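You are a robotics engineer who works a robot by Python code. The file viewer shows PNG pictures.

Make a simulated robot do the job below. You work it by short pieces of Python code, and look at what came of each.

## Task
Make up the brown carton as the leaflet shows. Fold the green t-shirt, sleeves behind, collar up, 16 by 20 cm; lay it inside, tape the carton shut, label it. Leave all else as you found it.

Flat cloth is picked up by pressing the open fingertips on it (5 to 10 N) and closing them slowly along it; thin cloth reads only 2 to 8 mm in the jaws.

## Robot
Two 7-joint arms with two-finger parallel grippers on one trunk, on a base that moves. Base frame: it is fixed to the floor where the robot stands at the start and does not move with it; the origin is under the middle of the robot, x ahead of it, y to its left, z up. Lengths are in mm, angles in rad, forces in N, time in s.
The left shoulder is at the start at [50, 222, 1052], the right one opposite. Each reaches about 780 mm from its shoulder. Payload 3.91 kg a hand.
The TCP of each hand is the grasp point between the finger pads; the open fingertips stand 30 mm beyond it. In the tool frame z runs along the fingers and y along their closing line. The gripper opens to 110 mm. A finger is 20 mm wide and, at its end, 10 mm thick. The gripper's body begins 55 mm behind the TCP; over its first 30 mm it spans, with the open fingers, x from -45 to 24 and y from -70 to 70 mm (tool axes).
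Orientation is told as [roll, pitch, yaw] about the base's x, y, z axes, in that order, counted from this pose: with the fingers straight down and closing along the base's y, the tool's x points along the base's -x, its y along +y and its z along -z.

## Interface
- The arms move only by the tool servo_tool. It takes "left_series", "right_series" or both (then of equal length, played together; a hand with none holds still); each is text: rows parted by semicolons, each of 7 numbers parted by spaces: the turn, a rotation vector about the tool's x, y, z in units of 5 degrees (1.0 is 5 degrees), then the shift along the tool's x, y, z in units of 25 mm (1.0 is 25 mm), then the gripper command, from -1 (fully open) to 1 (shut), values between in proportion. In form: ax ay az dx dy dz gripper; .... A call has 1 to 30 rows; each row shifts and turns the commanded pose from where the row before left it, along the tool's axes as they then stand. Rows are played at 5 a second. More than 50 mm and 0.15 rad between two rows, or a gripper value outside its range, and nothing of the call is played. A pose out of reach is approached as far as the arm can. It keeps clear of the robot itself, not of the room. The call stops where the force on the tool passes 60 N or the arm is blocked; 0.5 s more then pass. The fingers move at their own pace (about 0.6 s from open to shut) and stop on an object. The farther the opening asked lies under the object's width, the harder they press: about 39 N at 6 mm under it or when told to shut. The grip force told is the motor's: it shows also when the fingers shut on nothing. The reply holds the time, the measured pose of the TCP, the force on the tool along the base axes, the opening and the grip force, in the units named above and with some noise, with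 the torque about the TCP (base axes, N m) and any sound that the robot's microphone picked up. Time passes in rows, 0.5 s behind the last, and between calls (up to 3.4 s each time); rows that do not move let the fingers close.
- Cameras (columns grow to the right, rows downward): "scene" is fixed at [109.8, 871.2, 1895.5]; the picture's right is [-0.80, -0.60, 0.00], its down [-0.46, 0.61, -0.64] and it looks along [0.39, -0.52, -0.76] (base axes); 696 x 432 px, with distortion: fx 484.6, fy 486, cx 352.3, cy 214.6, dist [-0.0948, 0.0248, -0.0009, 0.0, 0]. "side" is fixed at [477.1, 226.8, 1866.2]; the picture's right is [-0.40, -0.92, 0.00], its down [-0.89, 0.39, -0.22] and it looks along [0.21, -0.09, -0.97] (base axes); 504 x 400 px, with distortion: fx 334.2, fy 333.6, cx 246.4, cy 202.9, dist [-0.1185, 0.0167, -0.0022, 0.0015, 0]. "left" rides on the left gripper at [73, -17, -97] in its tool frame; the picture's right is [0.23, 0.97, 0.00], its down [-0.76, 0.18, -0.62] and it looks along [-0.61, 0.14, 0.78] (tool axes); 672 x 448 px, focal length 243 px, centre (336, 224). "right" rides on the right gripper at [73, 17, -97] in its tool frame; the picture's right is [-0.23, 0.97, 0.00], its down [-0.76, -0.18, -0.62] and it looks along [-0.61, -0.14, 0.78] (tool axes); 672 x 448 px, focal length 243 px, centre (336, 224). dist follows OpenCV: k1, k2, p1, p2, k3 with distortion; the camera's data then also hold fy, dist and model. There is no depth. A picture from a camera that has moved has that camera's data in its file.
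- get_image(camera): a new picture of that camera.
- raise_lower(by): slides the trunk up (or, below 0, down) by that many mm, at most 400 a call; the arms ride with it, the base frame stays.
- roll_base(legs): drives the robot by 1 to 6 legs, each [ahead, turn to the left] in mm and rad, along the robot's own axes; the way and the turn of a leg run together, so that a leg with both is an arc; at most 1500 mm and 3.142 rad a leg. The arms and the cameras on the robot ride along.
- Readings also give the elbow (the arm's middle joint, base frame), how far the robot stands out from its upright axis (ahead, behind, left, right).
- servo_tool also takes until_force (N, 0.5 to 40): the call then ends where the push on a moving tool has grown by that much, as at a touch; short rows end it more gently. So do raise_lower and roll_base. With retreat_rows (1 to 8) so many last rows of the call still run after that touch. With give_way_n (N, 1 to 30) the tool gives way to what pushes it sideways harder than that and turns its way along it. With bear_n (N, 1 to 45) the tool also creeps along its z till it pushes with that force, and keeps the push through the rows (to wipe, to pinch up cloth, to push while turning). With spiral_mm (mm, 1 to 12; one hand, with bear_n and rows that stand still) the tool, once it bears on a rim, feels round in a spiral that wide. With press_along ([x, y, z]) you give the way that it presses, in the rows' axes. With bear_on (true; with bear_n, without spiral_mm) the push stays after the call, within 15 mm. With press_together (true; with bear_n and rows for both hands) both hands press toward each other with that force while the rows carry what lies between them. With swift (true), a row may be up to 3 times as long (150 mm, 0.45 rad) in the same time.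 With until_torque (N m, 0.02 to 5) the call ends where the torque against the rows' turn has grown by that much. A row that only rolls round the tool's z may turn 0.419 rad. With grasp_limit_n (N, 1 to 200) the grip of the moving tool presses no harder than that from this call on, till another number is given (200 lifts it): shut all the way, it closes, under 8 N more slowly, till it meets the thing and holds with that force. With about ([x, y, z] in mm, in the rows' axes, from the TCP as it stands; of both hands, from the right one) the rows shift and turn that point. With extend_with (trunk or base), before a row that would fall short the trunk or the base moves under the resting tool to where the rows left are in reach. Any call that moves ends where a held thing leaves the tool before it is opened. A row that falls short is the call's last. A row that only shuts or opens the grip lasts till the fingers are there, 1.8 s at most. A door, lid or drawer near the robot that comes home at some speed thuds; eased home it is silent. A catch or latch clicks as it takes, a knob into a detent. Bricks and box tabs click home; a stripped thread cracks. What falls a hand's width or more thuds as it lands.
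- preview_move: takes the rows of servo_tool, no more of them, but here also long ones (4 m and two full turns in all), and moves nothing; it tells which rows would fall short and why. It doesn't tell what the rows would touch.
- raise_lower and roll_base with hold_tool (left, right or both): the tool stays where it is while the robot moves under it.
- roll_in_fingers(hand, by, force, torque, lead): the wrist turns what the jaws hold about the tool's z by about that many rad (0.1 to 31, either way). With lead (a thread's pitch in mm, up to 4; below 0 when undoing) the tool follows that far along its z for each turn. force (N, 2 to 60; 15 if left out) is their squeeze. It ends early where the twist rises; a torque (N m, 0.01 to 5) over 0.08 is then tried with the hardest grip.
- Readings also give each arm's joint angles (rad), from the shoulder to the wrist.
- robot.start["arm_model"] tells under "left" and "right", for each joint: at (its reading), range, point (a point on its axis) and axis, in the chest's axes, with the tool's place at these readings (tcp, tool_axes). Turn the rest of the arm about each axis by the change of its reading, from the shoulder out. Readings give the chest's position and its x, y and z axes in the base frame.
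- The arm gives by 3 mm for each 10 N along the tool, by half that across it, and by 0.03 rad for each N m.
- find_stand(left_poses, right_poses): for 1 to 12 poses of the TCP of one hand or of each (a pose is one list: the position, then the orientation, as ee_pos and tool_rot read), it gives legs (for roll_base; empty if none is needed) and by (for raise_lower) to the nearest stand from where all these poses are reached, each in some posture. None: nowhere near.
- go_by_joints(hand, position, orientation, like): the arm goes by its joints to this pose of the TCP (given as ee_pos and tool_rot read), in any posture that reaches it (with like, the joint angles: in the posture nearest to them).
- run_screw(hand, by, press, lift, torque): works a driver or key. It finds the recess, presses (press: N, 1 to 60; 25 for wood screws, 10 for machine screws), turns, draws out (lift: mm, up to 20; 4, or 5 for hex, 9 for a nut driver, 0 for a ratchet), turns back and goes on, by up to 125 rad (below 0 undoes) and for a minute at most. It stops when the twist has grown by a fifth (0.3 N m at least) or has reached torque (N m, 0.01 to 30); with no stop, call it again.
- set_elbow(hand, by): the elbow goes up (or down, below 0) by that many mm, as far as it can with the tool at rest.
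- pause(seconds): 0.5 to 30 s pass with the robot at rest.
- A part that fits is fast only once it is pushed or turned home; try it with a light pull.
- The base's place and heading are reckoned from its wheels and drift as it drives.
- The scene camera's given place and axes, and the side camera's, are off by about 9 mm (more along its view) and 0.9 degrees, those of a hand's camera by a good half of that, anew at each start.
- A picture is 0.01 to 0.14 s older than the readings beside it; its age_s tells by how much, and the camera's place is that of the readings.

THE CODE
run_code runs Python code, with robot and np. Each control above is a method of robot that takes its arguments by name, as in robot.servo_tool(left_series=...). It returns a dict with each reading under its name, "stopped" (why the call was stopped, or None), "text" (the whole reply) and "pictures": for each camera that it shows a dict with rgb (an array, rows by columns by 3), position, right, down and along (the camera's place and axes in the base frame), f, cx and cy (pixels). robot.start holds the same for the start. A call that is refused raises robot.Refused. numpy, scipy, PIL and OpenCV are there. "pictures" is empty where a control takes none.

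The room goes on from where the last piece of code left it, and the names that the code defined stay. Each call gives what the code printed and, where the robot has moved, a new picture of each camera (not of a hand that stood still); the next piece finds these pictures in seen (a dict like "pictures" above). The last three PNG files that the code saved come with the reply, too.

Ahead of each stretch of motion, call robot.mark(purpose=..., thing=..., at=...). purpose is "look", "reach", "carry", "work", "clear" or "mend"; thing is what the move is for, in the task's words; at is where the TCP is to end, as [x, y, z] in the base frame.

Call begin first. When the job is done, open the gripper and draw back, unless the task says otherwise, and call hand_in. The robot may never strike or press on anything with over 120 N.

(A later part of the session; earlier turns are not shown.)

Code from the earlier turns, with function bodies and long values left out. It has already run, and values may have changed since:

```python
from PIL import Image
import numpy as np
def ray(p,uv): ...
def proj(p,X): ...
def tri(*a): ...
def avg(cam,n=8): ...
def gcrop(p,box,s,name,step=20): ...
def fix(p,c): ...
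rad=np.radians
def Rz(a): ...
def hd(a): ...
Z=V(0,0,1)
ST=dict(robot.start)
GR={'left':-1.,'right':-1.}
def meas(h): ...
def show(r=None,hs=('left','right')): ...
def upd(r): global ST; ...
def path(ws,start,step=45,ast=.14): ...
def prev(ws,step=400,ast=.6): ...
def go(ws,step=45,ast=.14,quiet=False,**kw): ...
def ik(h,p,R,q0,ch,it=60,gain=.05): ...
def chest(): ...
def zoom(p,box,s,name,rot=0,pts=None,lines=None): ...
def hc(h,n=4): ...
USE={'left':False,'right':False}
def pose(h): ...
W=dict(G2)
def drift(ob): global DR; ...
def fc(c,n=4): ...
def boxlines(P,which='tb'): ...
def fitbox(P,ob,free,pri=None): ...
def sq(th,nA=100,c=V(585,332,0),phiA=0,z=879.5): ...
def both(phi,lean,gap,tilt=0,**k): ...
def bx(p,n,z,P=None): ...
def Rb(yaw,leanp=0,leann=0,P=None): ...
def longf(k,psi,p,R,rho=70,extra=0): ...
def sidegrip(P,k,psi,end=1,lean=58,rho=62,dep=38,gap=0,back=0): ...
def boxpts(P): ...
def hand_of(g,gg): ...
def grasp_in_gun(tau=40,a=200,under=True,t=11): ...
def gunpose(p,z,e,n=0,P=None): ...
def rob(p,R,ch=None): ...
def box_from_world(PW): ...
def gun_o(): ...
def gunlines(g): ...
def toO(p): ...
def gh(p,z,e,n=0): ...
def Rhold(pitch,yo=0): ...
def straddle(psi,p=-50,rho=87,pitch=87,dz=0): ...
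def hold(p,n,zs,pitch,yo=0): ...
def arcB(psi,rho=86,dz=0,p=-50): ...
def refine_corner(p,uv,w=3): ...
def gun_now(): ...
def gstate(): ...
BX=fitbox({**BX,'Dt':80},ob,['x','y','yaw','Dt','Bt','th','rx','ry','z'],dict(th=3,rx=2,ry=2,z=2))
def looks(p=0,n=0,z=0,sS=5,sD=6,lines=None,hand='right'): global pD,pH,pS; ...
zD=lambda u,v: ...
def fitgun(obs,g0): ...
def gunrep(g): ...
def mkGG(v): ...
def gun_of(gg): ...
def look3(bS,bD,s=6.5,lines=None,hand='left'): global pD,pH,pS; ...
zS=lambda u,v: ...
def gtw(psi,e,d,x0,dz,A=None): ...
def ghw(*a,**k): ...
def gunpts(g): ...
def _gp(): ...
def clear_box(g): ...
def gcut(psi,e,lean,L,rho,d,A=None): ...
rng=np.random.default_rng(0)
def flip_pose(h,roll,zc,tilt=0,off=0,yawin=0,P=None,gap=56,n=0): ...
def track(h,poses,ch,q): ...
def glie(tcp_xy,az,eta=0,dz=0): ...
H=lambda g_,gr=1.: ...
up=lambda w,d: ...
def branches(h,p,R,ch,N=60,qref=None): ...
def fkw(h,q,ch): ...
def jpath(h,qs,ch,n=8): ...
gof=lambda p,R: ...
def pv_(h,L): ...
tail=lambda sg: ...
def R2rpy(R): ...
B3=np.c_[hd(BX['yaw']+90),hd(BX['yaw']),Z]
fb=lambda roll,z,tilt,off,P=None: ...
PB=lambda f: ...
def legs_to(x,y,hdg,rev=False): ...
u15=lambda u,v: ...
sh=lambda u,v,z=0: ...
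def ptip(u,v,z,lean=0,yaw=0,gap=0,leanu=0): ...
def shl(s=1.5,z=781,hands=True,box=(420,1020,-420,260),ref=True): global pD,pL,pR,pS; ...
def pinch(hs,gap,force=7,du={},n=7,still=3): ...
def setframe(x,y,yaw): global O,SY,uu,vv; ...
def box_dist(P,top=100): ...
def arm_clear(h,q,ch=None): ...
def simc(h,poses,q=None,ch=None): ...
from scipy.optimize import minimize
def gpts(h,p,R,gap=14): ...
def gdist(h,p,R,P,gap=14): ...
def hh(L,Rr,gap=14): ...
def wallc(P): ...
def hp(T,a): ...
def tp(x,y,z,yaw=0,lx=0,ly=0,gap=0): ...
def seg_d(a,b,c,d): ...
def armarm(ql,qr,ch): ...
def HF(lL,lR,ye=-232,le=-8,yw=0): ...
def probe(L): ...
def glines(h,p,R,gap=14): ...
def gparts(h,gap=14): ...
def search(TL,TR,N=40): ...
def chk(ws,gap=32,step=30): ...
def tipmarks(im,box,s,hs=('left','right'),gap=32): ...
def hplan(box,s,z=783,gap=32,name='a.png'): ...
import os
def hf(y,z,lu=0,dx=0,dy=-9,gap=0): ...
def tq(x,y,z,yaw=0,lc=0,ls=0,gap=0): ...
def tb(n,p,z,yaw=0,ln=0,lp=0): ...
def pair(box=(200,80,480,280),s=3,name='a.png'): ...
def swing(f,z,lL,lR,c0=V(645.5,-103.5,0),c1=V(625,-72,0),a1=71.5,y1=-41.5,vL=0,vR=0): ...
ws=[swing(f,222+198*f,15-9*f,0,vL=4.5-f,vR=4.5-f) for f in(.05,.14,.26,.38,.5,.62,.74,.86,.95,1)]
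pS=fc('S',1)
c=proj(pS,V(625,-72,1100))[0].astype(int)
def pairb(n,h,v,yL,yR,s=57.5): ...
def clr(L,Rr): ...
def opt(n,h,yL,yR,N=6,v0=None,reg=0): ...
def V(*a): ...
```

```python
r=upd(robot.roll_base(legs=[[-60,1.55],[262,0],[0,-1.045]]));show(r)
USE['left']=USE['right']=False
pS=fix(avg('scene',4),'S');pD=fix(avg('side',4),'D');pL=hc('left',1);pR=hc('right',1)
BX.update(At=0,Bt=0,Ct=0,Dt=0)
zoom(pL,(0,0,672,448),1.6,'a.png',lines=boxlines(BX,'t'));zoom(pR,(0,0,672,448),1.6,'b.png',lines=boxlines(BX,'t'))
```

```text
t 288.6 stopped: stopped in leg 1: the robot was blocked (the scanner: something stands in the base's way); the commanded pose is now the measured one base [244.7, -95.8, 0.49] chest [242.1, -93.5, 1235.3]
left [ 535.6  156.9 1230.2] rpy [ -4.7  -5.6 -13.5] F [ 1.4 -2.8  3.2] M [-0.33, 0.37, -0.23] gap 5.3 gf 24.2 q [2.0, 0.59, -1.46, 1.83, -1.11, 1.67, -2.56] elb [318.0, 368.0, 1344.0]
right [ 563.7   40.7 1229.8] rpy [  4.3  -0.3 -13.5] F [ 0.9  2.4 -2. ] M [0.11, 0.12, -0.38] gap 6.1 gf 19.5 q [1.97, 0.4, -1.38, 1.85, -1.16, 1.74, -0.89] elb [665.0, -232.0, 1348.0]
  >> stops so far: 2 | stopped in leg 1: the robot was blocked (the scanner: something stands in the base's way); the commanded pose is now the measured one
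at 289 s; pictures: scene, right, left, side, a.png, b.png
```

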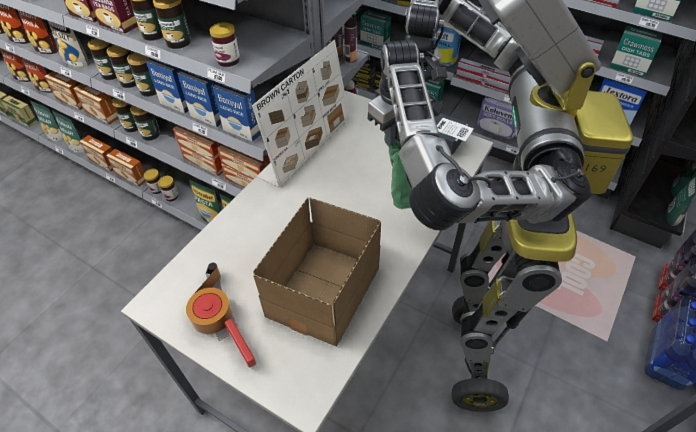

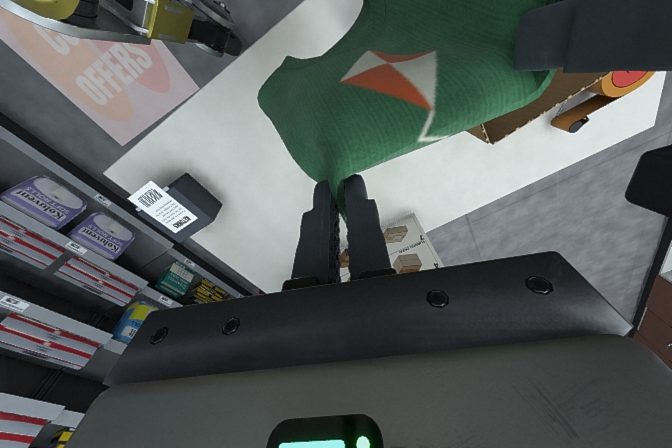

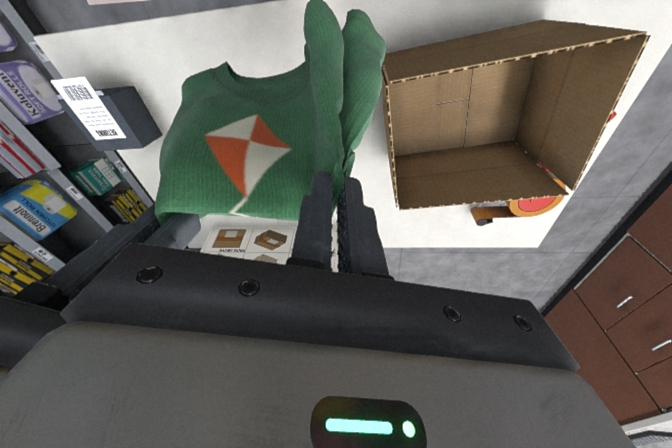

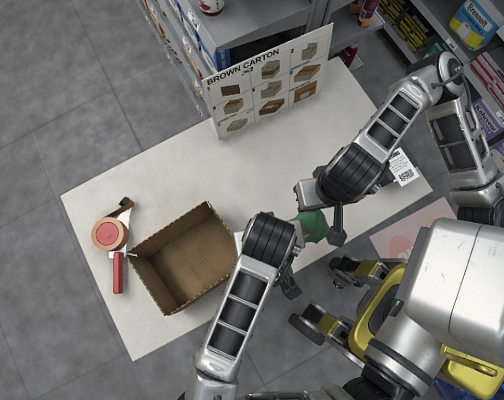

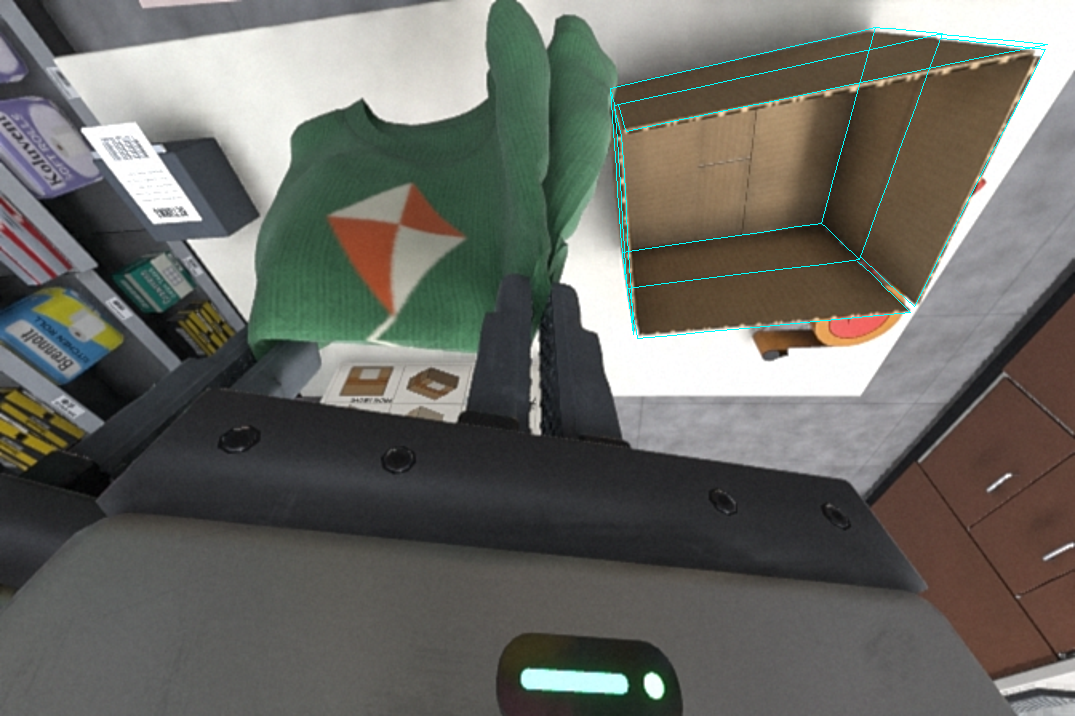

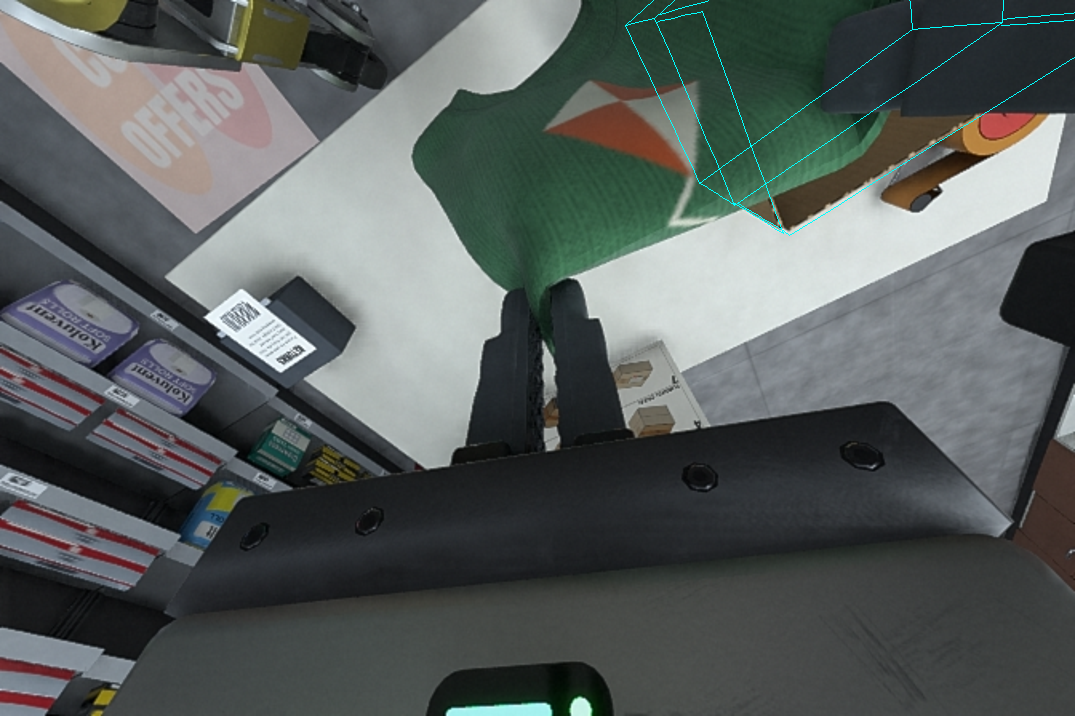

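```python
x0,y0,t0=ST['robot x, y, heading']
x1,y1=x0-120*np.cos(t0),y0-120*np.sin(t0);a=np.arctan2(138-y1,198-x1);d=np.hypot(138-y1,198-x1)
legs=[[-120,0],[0,float(a-t0)],[float(d),0],[0,float(rad(27)-a)]];print(legs)
r=upd(robot.roll_base(legs=legs));show(r)
USE['left']=USE['right']=False
pS=fix(avg('scene',4),'S');pD=fix(avg('side',4),'D');pL=hc('left',2);pR=hc('right',2)
zoom(pL,(0,0,672,448),1.6,'a.png',lines=boxlines(BX,'t'));zoom(pR,(0,0,672,448),1.6,'b.png',lines=boxlines(BX,'t'))
```

```text
[[-120, 0], [0, 0.8796772475637], [296.2463555181021, 0], [0, -0.898438349525231]]
t 296.6 stopped: None base [189.4, 147.7, 0.472] chest [191.5, 149.6, 1235.3]
left [ 488.6  396.2 1230.4] rpy [ -4.8  -5.8 -13.9] F [-1.2 -4.2  0.5] M [0.11, -0.05, -0.07] gap 4.9 gf 39.3 q [2.0, 0.59, -1.46, 1.83, -1.12, 1.67, -2.55] elb [274.0, 610.0, 1344.0]
right [ 514.3  279.5 1229.2] rpy [  4.3  -0.3 -14.2] F [-0.4  2.9 -0.8] M [0.26, -0.21, -0.06] gap 5.3 gf 39.6 q [1.97, 0.4, -1.38, 1.85, -1.17, 1.74, -0.89] elb [612.0, 6.0, 1347.0]
  >> stops so far: 2
at 297 s; pictures: scene, right, left, side, a.png, b.png
```

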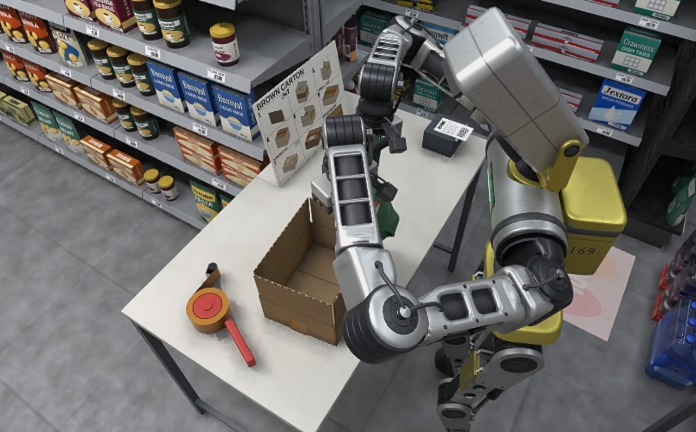

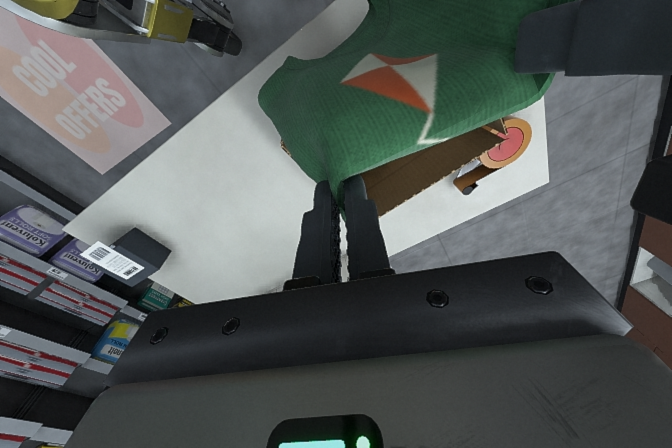

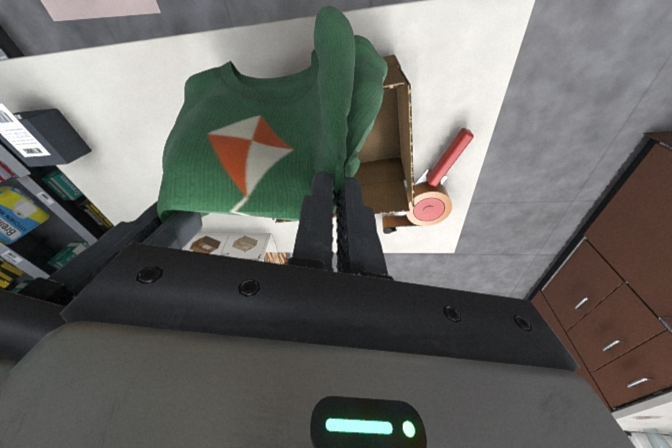

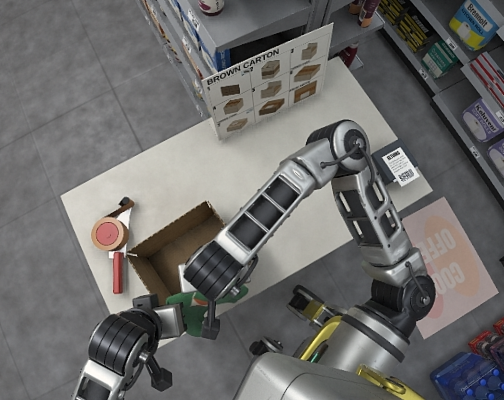

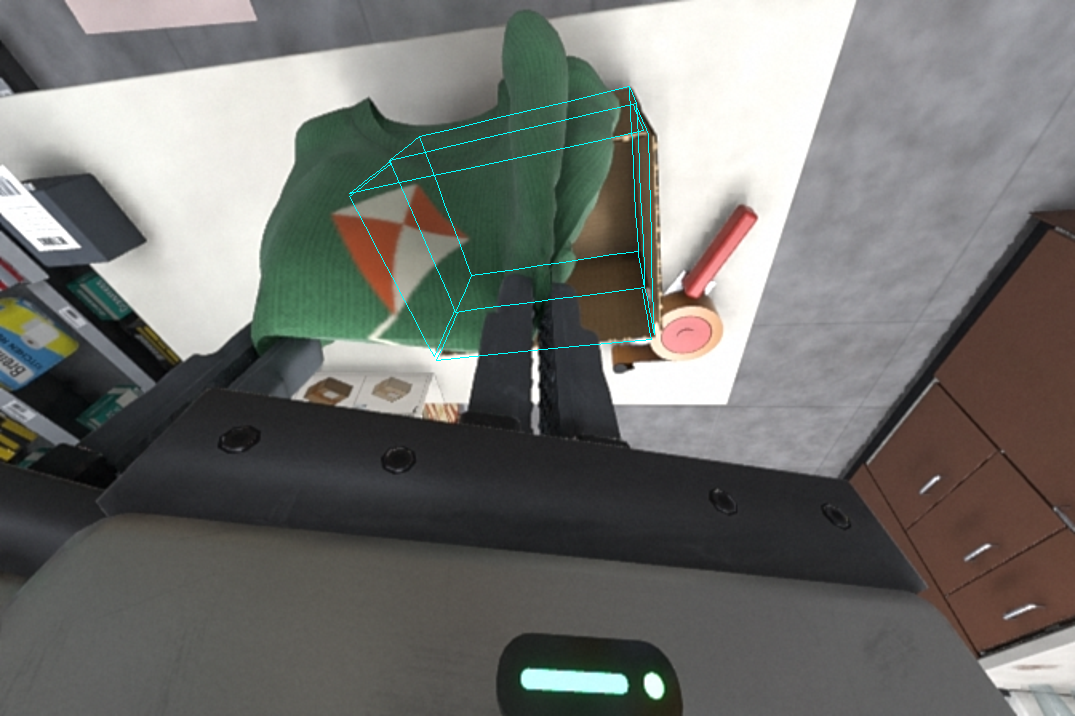

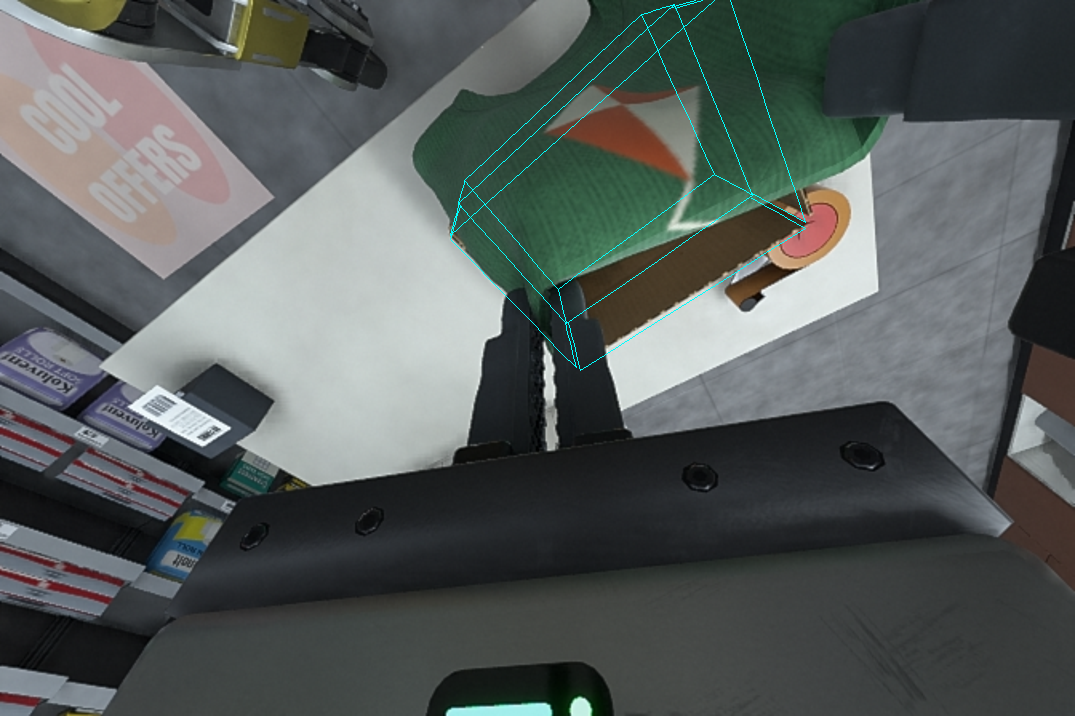

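```python
pL=hc('left',4);pR=hc('right',4)
gcrop(pL,(340,30,500,270),4.5,'a.png',10);gcrop(pR,(260,90,560,240),4.2,'b.png',10)
o=boxpts(BX)
for k in o:
    if k[1] in 't' and 'h' not in k or k[-1] in 'lu': print(k,np.round((o[k]-bx(0,0,0))@B3),'L',proj(pL,o[k])[0].round(),'R',proj(pR,o[k])[0].round())
```

```text
ABl [ 130.  103. -100.] L [398. 156.] R [446. 108.]
ABu [130. 103.   0.] L [402. 179.] R [470. 121.]
BCl [-131.  100. -100.] L [294. 172.] R [348. 180.]
BCu [-131.  100.    0.] L [284. 194.] R [353. 201.]
CDl [-130. -103. -100.] L [261.  85.] R [290. 112.]
CDu [-130. -103.    0.] L [243.  99.] R [285. 127.]
DAl [ 131. -100. -100.] L [392.  53.] R [400.   8.]
DAu [ 131. -100.    0.] L [397.  64.] R [421.   2.]
At0 [131. -97.  99.] L [404.  83.] R [454.  -5.]
At1 [130.  99.  99.] L [408. 208.] R [503. 138.]
Bt0 [126. 103. 102.] L [406. 211.] R [502. 142.]
Bt1 [-128.  100.  102.] L [272. 225.] R [362. 230.]
Ct0 [-131.   97.   99.] L [271. 222.] R [359. 229.]
Ct1 [-130.  -99.   99.] L [218. 122.] R [281. 149.]
Dt0 [-126. -103.  102.] L [218. 120.] R [281. 147.]
Dt1 [ 128. -100.  102.] L [402.  81.] R [452.  -6.]
at 297 s; pictures: a.png, b.png
```

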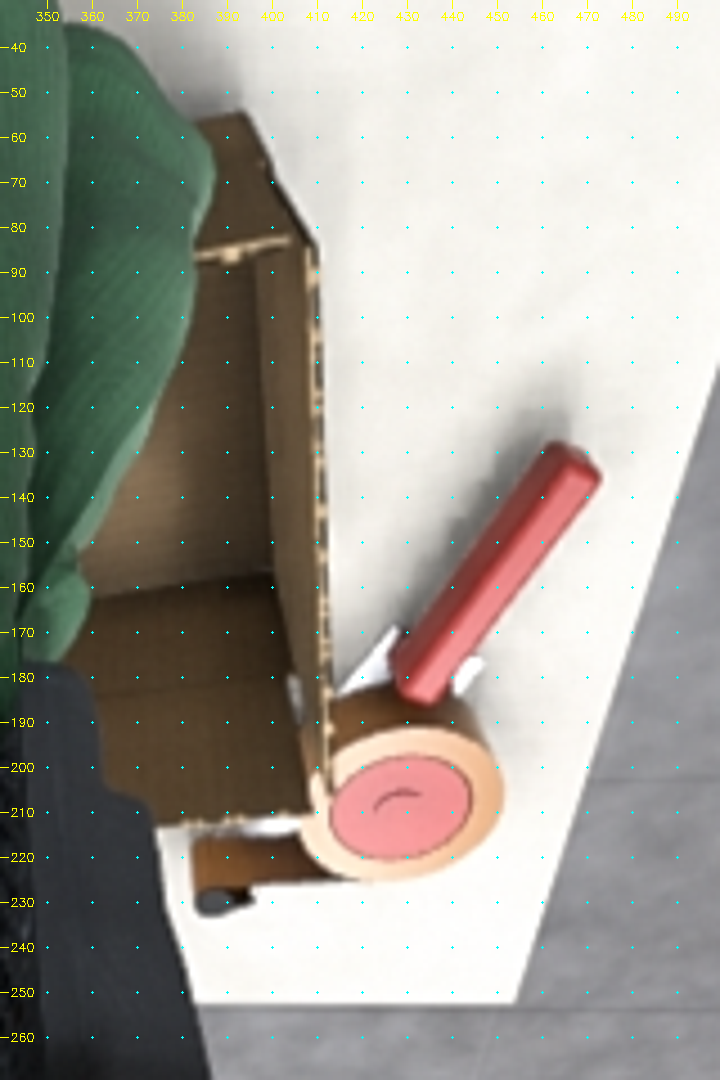

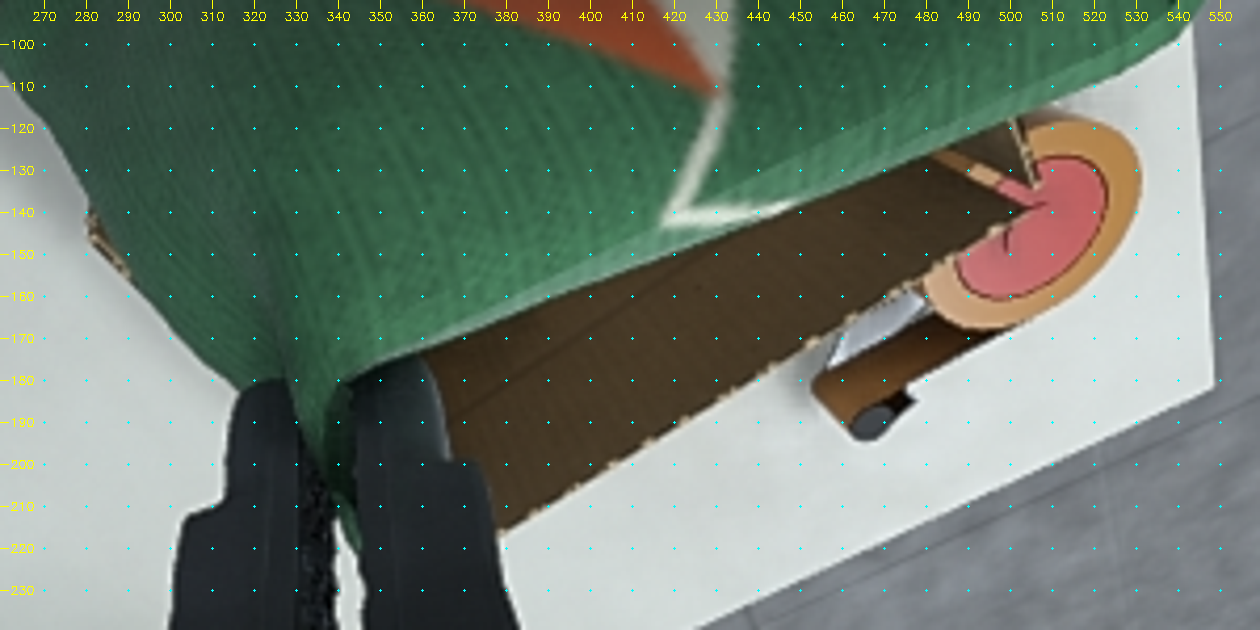

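```python
ob=[(pL,'DAl',(393.5,54.5)),(pL,'At0',(408.8,84.5)),(pL,'At1',(412.5,205.5)),(pL,'Bt0',(408.5,210.8)),(pL,'Dt1',(404,82.8)),(pL,'ABl',(400.5,156)),(pR,'At1',(506,134.5)),(pR,'Bt0',(504.5,139.5)),(pR,'Ct1',(280.5,144.5))]
BX=fitbox(BX,ob,['x','y','yaw','At','Bt','Ct','Dt'],dict(At=4,Bt=3,Ct=3,Dt=3))
B3=np.c_[hd(BX['yaw']+90),hd(BX['yaw']),Z]
drift([(pL,(454,252.5),W['tableFL']),(pR,(548.5,181.8),W['tableFL']),(pR,(64,230),W['tableNR'])])
pS=fc('S');pD=fc('D')
zoom(pD,(110,180,290,340),5,'a.png',lines=boxlines(BX,'t'));zoom(pS,(240,180,400,360),5,'b.png',lines=boxlines(BX,'t'))
for h in('left','right'):
    p,R=meas(h);print(h,(p+30*R[:,2]-bx(0,0,0))@B3)
```

```text
{'x': 603.3, 'y': 347.7, 'z': 783.5, 'yaw': 10.5, 'th': 90.0, 'At': -1.5, 'Ct': -0.1, 'Bt': 0.3, 'Dt': 1.8, 'rx': 0.0, 'ry': 0.0, 'FL': 99.5, 'H': 100.0, 'L': 261.0, 'W': 203.0}
res [ 0.7 -2.1  0.3 -3.5 -1.2  2.  -0.4 -0.5  0.4 -0.1 -1.2 -0.4  0.5  0.7 -0.1  0.5  1.6  2.7]
drift [-0.8 -4.1] 0.83 res [-1.1 -0.2  0.5 -0.1  0.2 -0.2]
left [  65.1 -102.2  317.2]
right [-48.8 -98.8 315.8]
at 297 s; pictures: a.png, b.png
```

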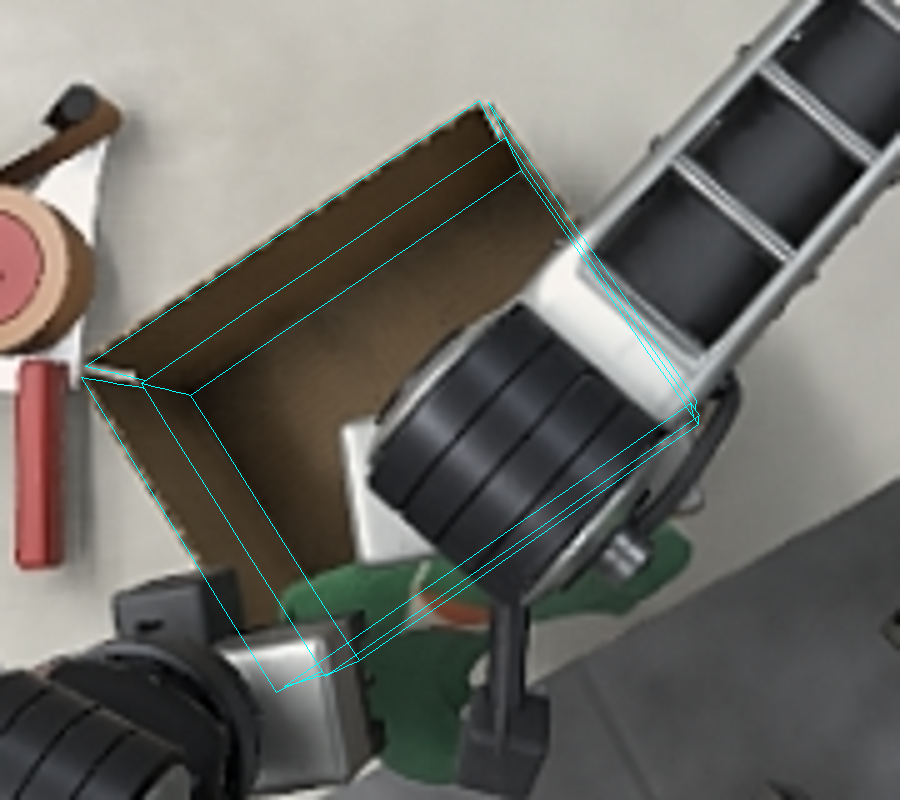

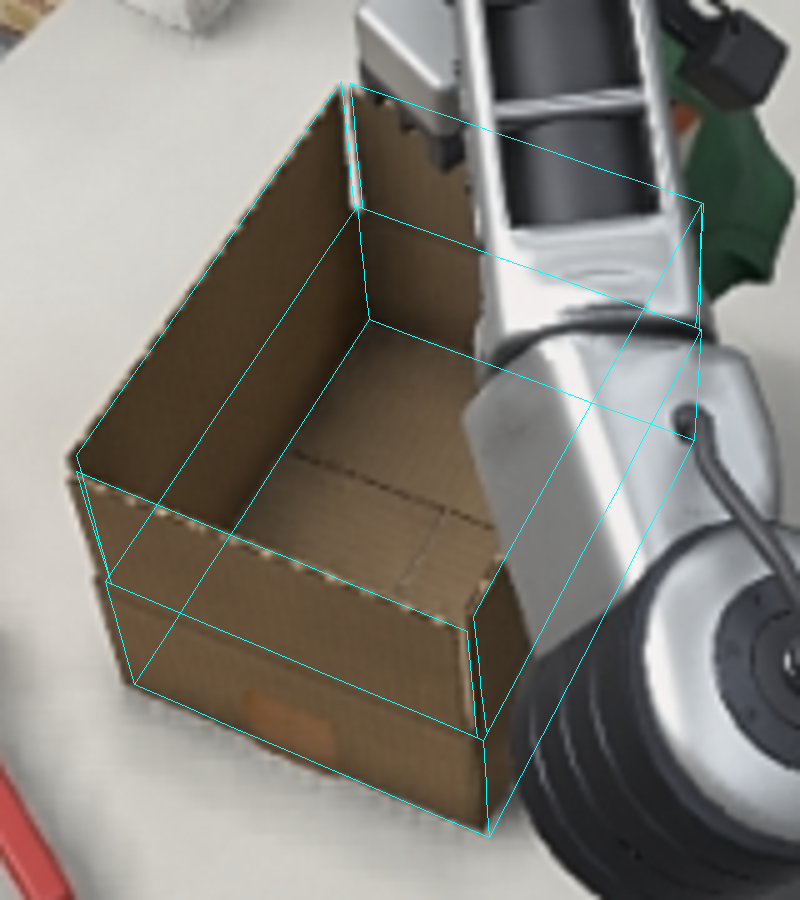

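```python
pL=hc('left',1);pR=hc('right',1)
gcrop(pL,(140,0,420,240),4,'a.png',20);gcrop(pR,(230,0,600,220),3.3,'b.png',20)
for nm,a,b in(('collarR',(230.5,62),(288,56)),('kite c',(247,139),(391,66)),('kite tip',(245,196),(431,112))):
    X,e=tri((pL,a),(pR,b));print(nm,((X-bx(0,0,0))@B3).round(),e)
```

```text
collarR [ -41. -166.  171.] [1.6, 1.6]
kite c [  10. -131.  293.] [0.6, 0.6]
kite tip [  11. -109.  325.] [0.4, 0.4]
at 297 s; pictures: a.png, b.png
```

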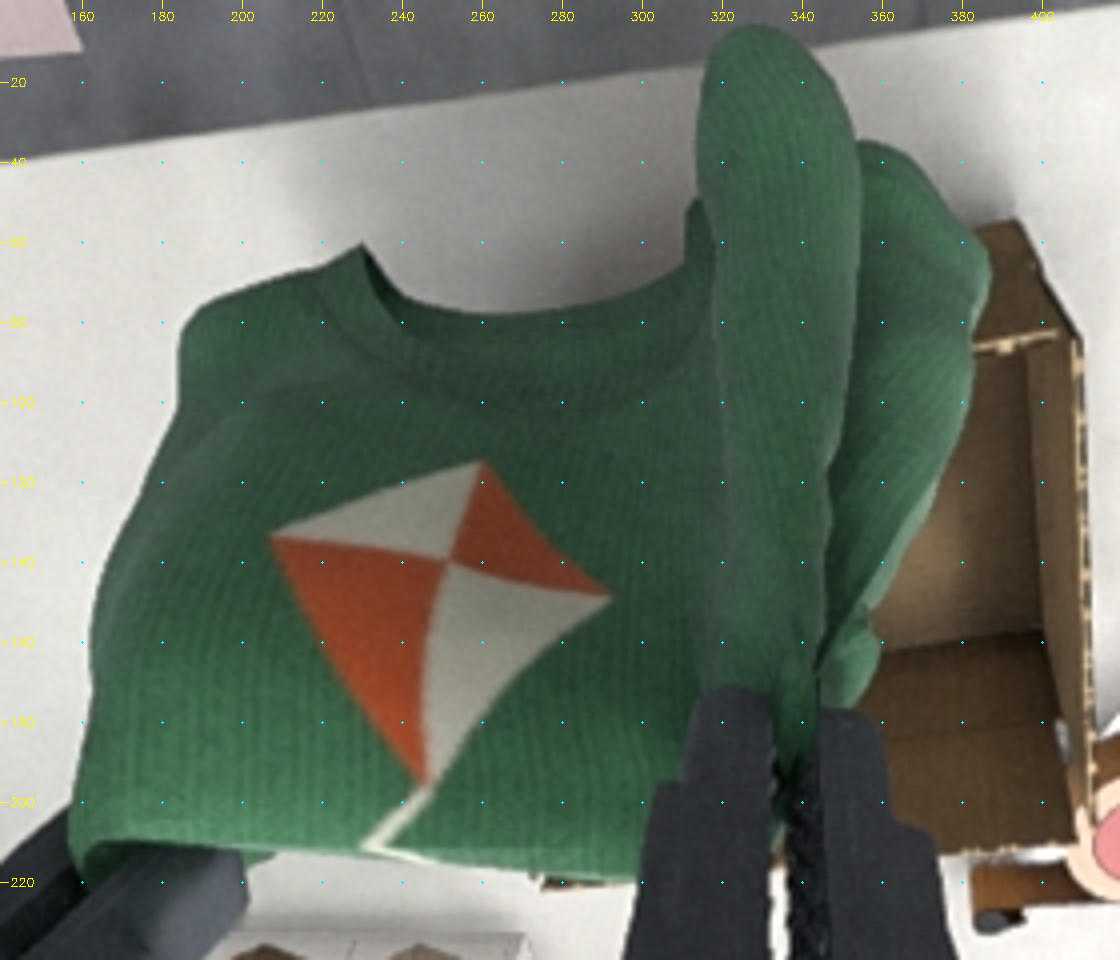

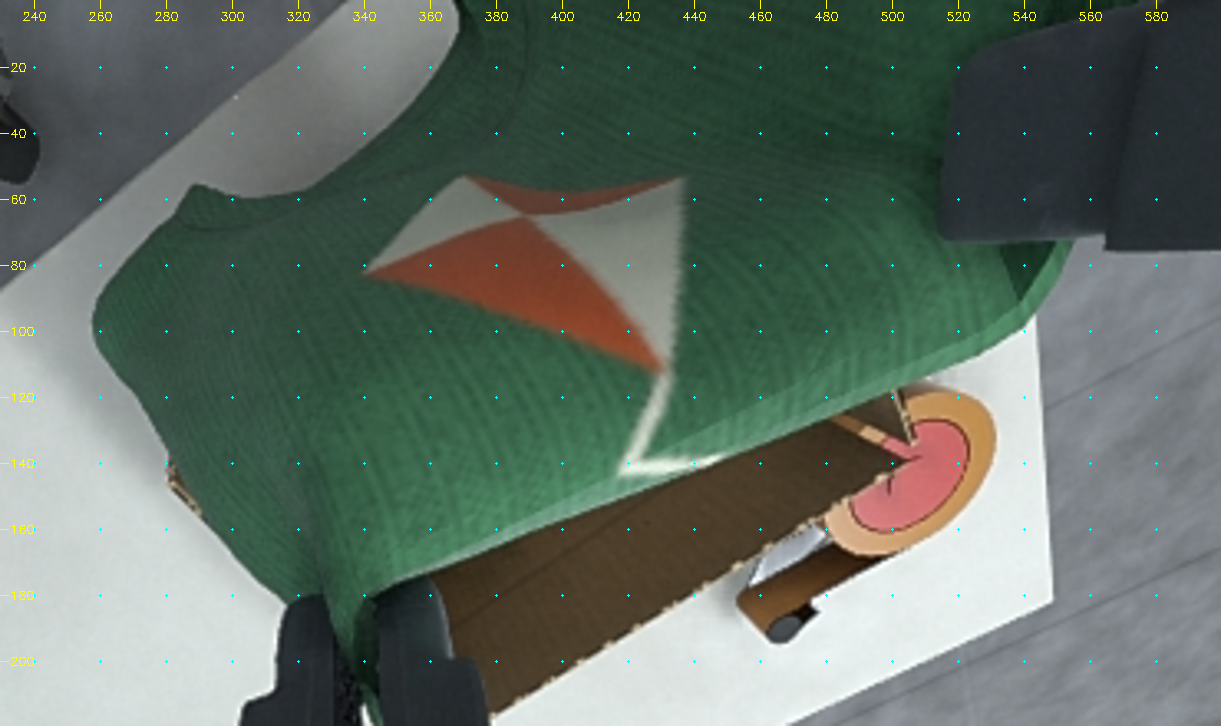

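```python
for uv in((393,171),(415,183),(432,185)):
    for yy in(-80,-100,-120):
        o_,v_=ray(pS,uv);X=o_+v_*(yy-o_[1])/v_[1];print(uv,yy,X.round(),'below tips',round(1001-X[2]),end=' | ')
    print()
pD=fc('D',1);pL=hc('left',1);pR=hc('right',1)
for nm,a,b in(('lobe',(330,6),(196,335)),('lobe2',(386,64),(167,300))):
    X,e=tri((pL,a),(pD,b));print(nm,((X-bx(0,0,0))@B3).round(),e)
gcrop(pD,(150,270,270,350),9,'a.png',10)
```

```text
(393, 171) -80 [660. -80. 858.] below tips 143 | (393, 171) -100 [ 671. -100.  836.] below tips 165 | (393, 171) -120 [ 682. -120.  815.] below tips 186 | 
(415, 183) -80 [582. -80. 851.] below tips 150 | (415, 183) -100 [ 591. -100.  829.] below tips 172 | (415, 183) -120 [ 600. -120.  808.] below tips 193 | 
(432, 185) -80 [526. -80. 875.] below tips 126 | (432, 185) -100 [ 534. -100.  854.] below tips 147 | (432, 185) -120 [ 543. -120.  832.] below tips 169 | 
lobe [  67. -179.  203.] [4.0, 4.0]
lobe2 [122. -75. -31.] [25.1, 25.1]
at 297 s; pictures: a.png
```

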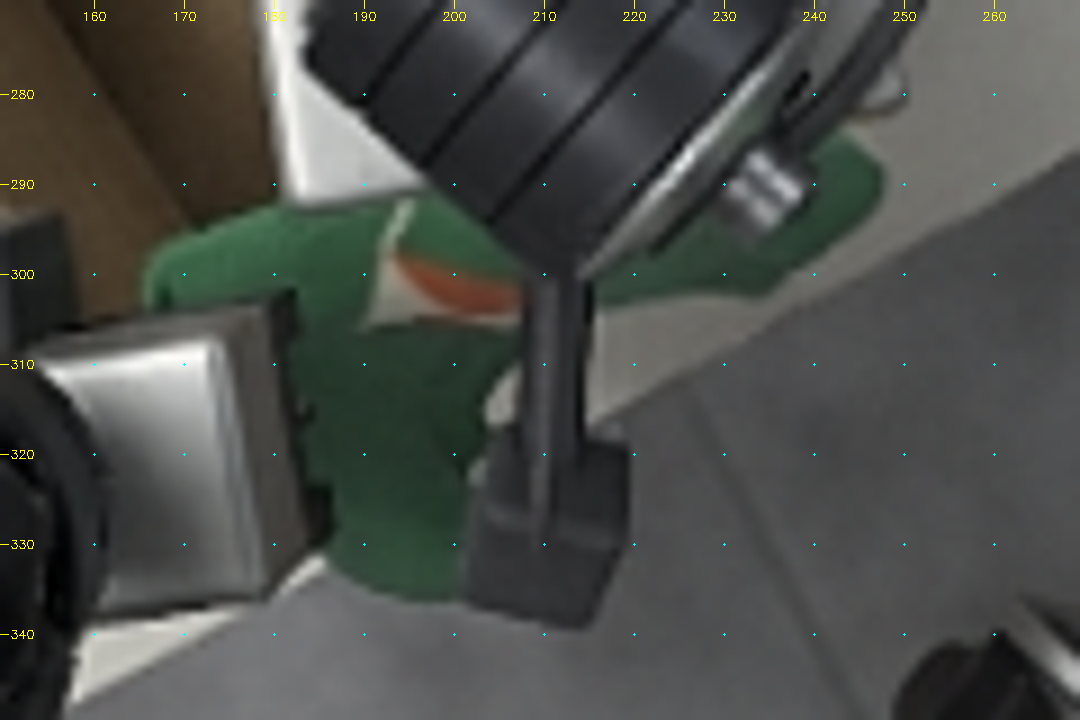

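```python
ZF=785.5
def b2o(w,g=1.):
    R=Rz(BX['yaw']);return (V(BX['x'],BX['y'],ZF)+R@w[0],R@w[1],g)
def lay(n,h,ln,yL=-42,yR=-25,s=56.5,dp=0,v=0,g=1.):
    L,Rr=tb(n,s+dp,h,yL,ln,v),tb(n,-s+dp,h,yR,ln,-v)
    return dict(left=b2o(L,g),right=b2o(Rr,g)),clr(L,Rr)
WP=[(-50,410,3,-33,-25,56.5,4,3),(5,400,0,-42,-25,56,0,2.5),(10,360,0,-42,-25,56,0,2.5),(8,240,0,-42,-25,56,0,2),(-5,190,0,-42,-25,56,0,2),(-42,165,0,-42,-25,56,0,2),(-20,138,0,-42,-25,56,0,1.5),(10,108,0,-42,-25,56,0,1),(36,72,7,-42,-25,56,0,.5),(54,42,15,-42,-25,56,0,0),(64,18,20,-42,-25,56,0,0)]
ws=[lay(*w)[0] for w in WP]
for w in WP: print(w[:3],np.round(lay(*w)[1]))
def chk2(ws,step=30):
    hs=('left','right');st={h:(*pose(h),GR[h]) for h in hs};q={h:np.array(ST[h+'_joint angles']) for h in hs};ch=chest()
    for w in ws:
        ps=path([w],st,step,.15);e_=0
        for i in range(len(ps['left'])):
            for h in hs: q[h],e,ea,el=ik(h,*ps[h][i][:2],q[h],ch,12,0.);e_=max(e_,e,ea)
        st={h:ps[h][-1] for h in hs}
        print('err',round(e_,1),'arms',armarm(q['left'],q['right'],ch),'box',arm_clear('left',q['left'],ch),arm_clear('right',q['right'],ch),np.round(q['left'],1),np.round(q['right'],1))
chk2(ws);prev(ws)
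```

```text
(-50, 410, 3) [ 13. 212. 212.]
(5, 400, 0) [ 19. 207. 207.]
(10, 360, 0) [ 19. 169. 169.]
(8, 240, 0) [18. 69. 69.]
(-5, 190, 0) [18. 56. 57.]
(-42, 165, 0) [18. 39. 42.]
(-20, 138, 0) [17. 26. 24.]
(10, 108, 0) [16. 16. 12.]
(36, 72, 7) [14. 10. 13.]
(54, 42, 15) [13. 11. 14.]
(64, 18, 20) [13. 11. 14.]
err 0.0 arms (136, 13) box 342 315 [ 2.   0.4 -1.5  1.6 -1.2  1.7 -2.8] [ 1.9  0.4 -1.4  1.7 -1.2  1.8 -1. ]
err 6.2 arms (131, 14) box 309 310 [ 1.9  0.3 -1.4  1.3 -1.3  1.8 -3. ] [ 1.9  0.4 -1.4  1.5 -1.3  1.8 -1.2]
err 5.5 arms (131, 15) box 280 303 [ 1.7  0.3 -1.4  1.3 -1.5  1.8 -3. ] [ 1.8  0.4 -1.5  1.6 -1.3  1.7 -1.2]
err 4.5 arms (127, 15) box 203 214 [ 1.5  0.3 -1.5  1.4 -1.6  1.6 -3. ] [ 1.6  0.5 -1.6  1.7 -1.5  1.5 -1.2]
err 2.7 arms (127, 17) box 164 164 [ 1.4  0.4 -1.5  1.5 -1.7  1.5 -3. ] [ 1.5  0.5 -1.7  1.7 -1.6  1.4 -1.2]
err 0.0 arms (127, 18) box 139 139 [ 1.4  0.4 -1.6  1.7 -1.7  1.5 -2.9] [ 1.5  0.5 -1.7  1.8 -1.7  1.4 -1. ]
err 0.1 arms (124, 17) box 112 112 [ 1.4  0.4 -1.6  1.5 -1.7  1.5 -3. ] [ 1.5  0.4 -1.7  1.7 -1.7  1.4 -1.1]
err 5.4 arms (120, 12) box 82 82 [ 1.4  0.3 -1.7  1.3 -1.7  1.4 -3. ] [ 1.4  0.4 -1.8  1.6 -1.7  1.3 -1.2]
err 4.7 arms (116, 12) box 44 44 [ 1.4  0.2 -1.8  1.3 -1.8  1.1 -3. ] [ 1.4  0.4 -1.8  1.5 -1.9  1.2 -1.2]
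err 0.9 arms (112, 13) box 9 8 [ 1.3  0.2 -1.9  1.3 -1.9  1.  -2.9] [ 1.3  0.3 -1.9  1.5 -2.1  1.2 -1.1]
err 0.0 arms (112, 13) box -21 -21 [ 1.3  0.2 -1.9  1.2 -2.   0.9 -2.9] [ 1.3  0.3 -1.9  1.4 -2.2  1.1 -1. ]
11 rows: left hand would fall short: row 2, 3, 4, 5, 8, 9 (row 2: joint 6, 7 at its end (1 is at the shoulder); short by 9.0 mm and 0.017 rad; another posture of the arm reaches the last pose; with extend_with the robot looks for a place from which the rows are in reach)
at 297 s; pictures: scene, side
```

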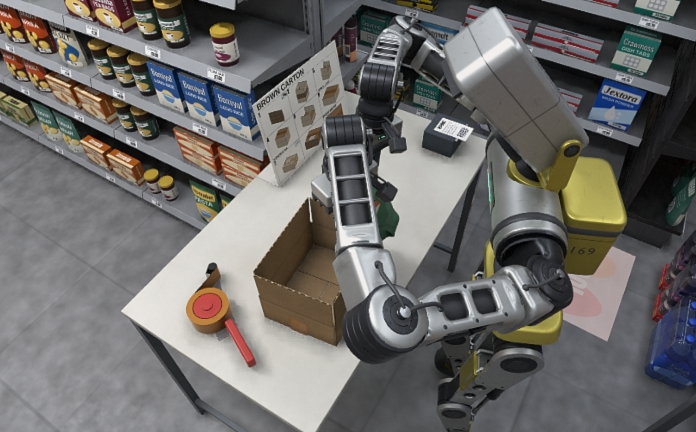

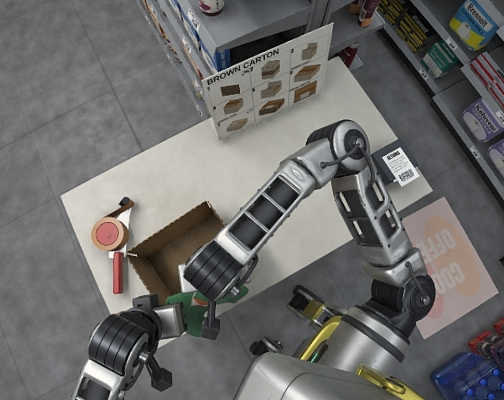

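```python
def rim_clear(h,q,ch=None):
    p,R,P=fkw(h,q,ch or chest());o=boxpts(BX)
    return round(min(seg_d(P[3],P[5],o[k+'t0'],o[k+'t1']) for k in 'ABCD')-45)
WP=[(-50,410,3,-30,-25,56.5,4,3),(2,398,0,-34,-25,56,0,2.5),(8,360,0,-35,-25,56,0,2.5),(8,240,0,-36,-25,56,0,2),(-5,190,0,-38,-25,56,0,2),(-42,165,0,-38,-25,56,0,2),(-20,138,0,-38,-25,56,0,1.5),(10,108,0,-36,-25,56,0,1),(36,72,7,-36,-25,56,0,.5),(54,42,15,-38,-25,56,0,0),(64,18,20,-39,-25,56,0,0)]
ws=[lay(*w)[0] for w in WP]
print([np.round(lay(*w)[1]).tolist() for w in WP])
q={h:np.array(ST[h+'_joint angles']) for h in('left','right')}
for w in ws:
    for h in q: q[h]=ik(h,*w[h][:2],q[h],chest(),40,0.)[0]
    print(rim_clear('left',q['left']),rim_clear('right',q['right']),end=' | ')
prev(ws)
```

```text
[[10.0, 212.0, 212.0], [13.0, 205.0, 205.0], [13.0, 169.0, 169.0], [13.0, 69.0, 69.0], [15.0, 56.0, 57.0], [15.0, 39.0, 42.0], [14.0, 25.0, 24.0], [12.0, 14.0, 12.0], [11.0, 14.0, 13.0], [11.0, 16.0, 14.0], [12.0, 16.0, 14.0]]
356 355 | 335 341 | 311 316 | 223 219 | 178 174 | 148 148 | 130 127 | 105 100 | 74 68 | 46 39 | 25 16 | 11 rows: every row is in reach
at 297 s; pictures: scene, side
```

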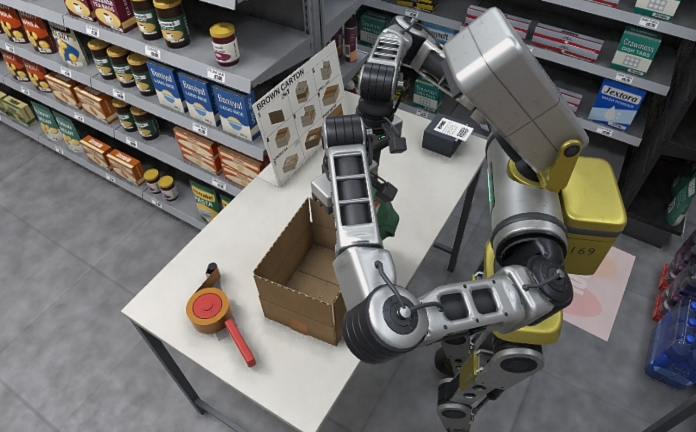

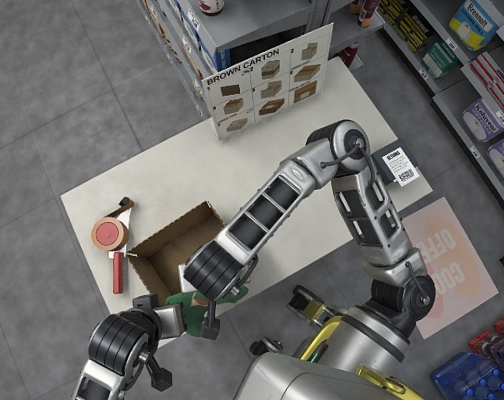

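```python
robot.mark(purpose='carry',thing='folded green t-shirt, into the carton',at=ws[-1]['left'][0].tolist())
r=go(ws[:5],step=26,ast=.1)
def views(name='a.png',lines=None,n=2,s=1.25):
    global pL,pR
    pL=hc('left',n);pR=hc('right',n);ims=[]
    for p in(pL,pR):
        zoom(p,(0,0,672,330),s,'t.png',lines=lines);ims.append(np.array(Image.open('t.png')))
    os.remove('t.png');Image.fromarray(np.hstack(ims)).save(name)
views('a.png',boxlines(BX,'t'),1)
pD=fc('D',2);pS=fc('S',2);zoom(pD,(110,180,290,340),5,'b.png',lines=boxlines(BX,'t'))
```

```text
t 301.5 stopped: None base [189.4, 147.7, 0.47] chest [191.6, 149.4, 1234.8]
left [ 588.7  402.9 1006. ] rpy [ -1.8  -1.1 -27.2] F [ 2.1 -1.9  0.8] M [-0.04, 0.32, 0.04] gap 4.6 gf 39.3 q [1.6, 0.34, -1.74, 1.49, -1.5, 1.39, -2.95] elb [353.0, 572.0, 1240.0]
right [ 609.4  290.  1005.3] rpy [  2.    0.9 -14.4] F [-0.8  2.  -1.6] M [0.19, -0.32, -0.1] gap 5.3 gf 38.7 q [1.54, 0.47, -1.66, 1.72, -1.61, 1.43, -1.16] elb [635.0, -3.0, 1225.0]
  >> left joints allow a turn about the tool's z of: [0.0, -5.934] | right joints allow a turn about the tool's z of: [4.189, -1.745] | stops so far: 2
  rows 15 / 15 err {'left': [0.9, 0.4], 'right': [0.9, 0.2]}
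at 302 s; pictures: scene, right, left, side, a.png, b.png
```

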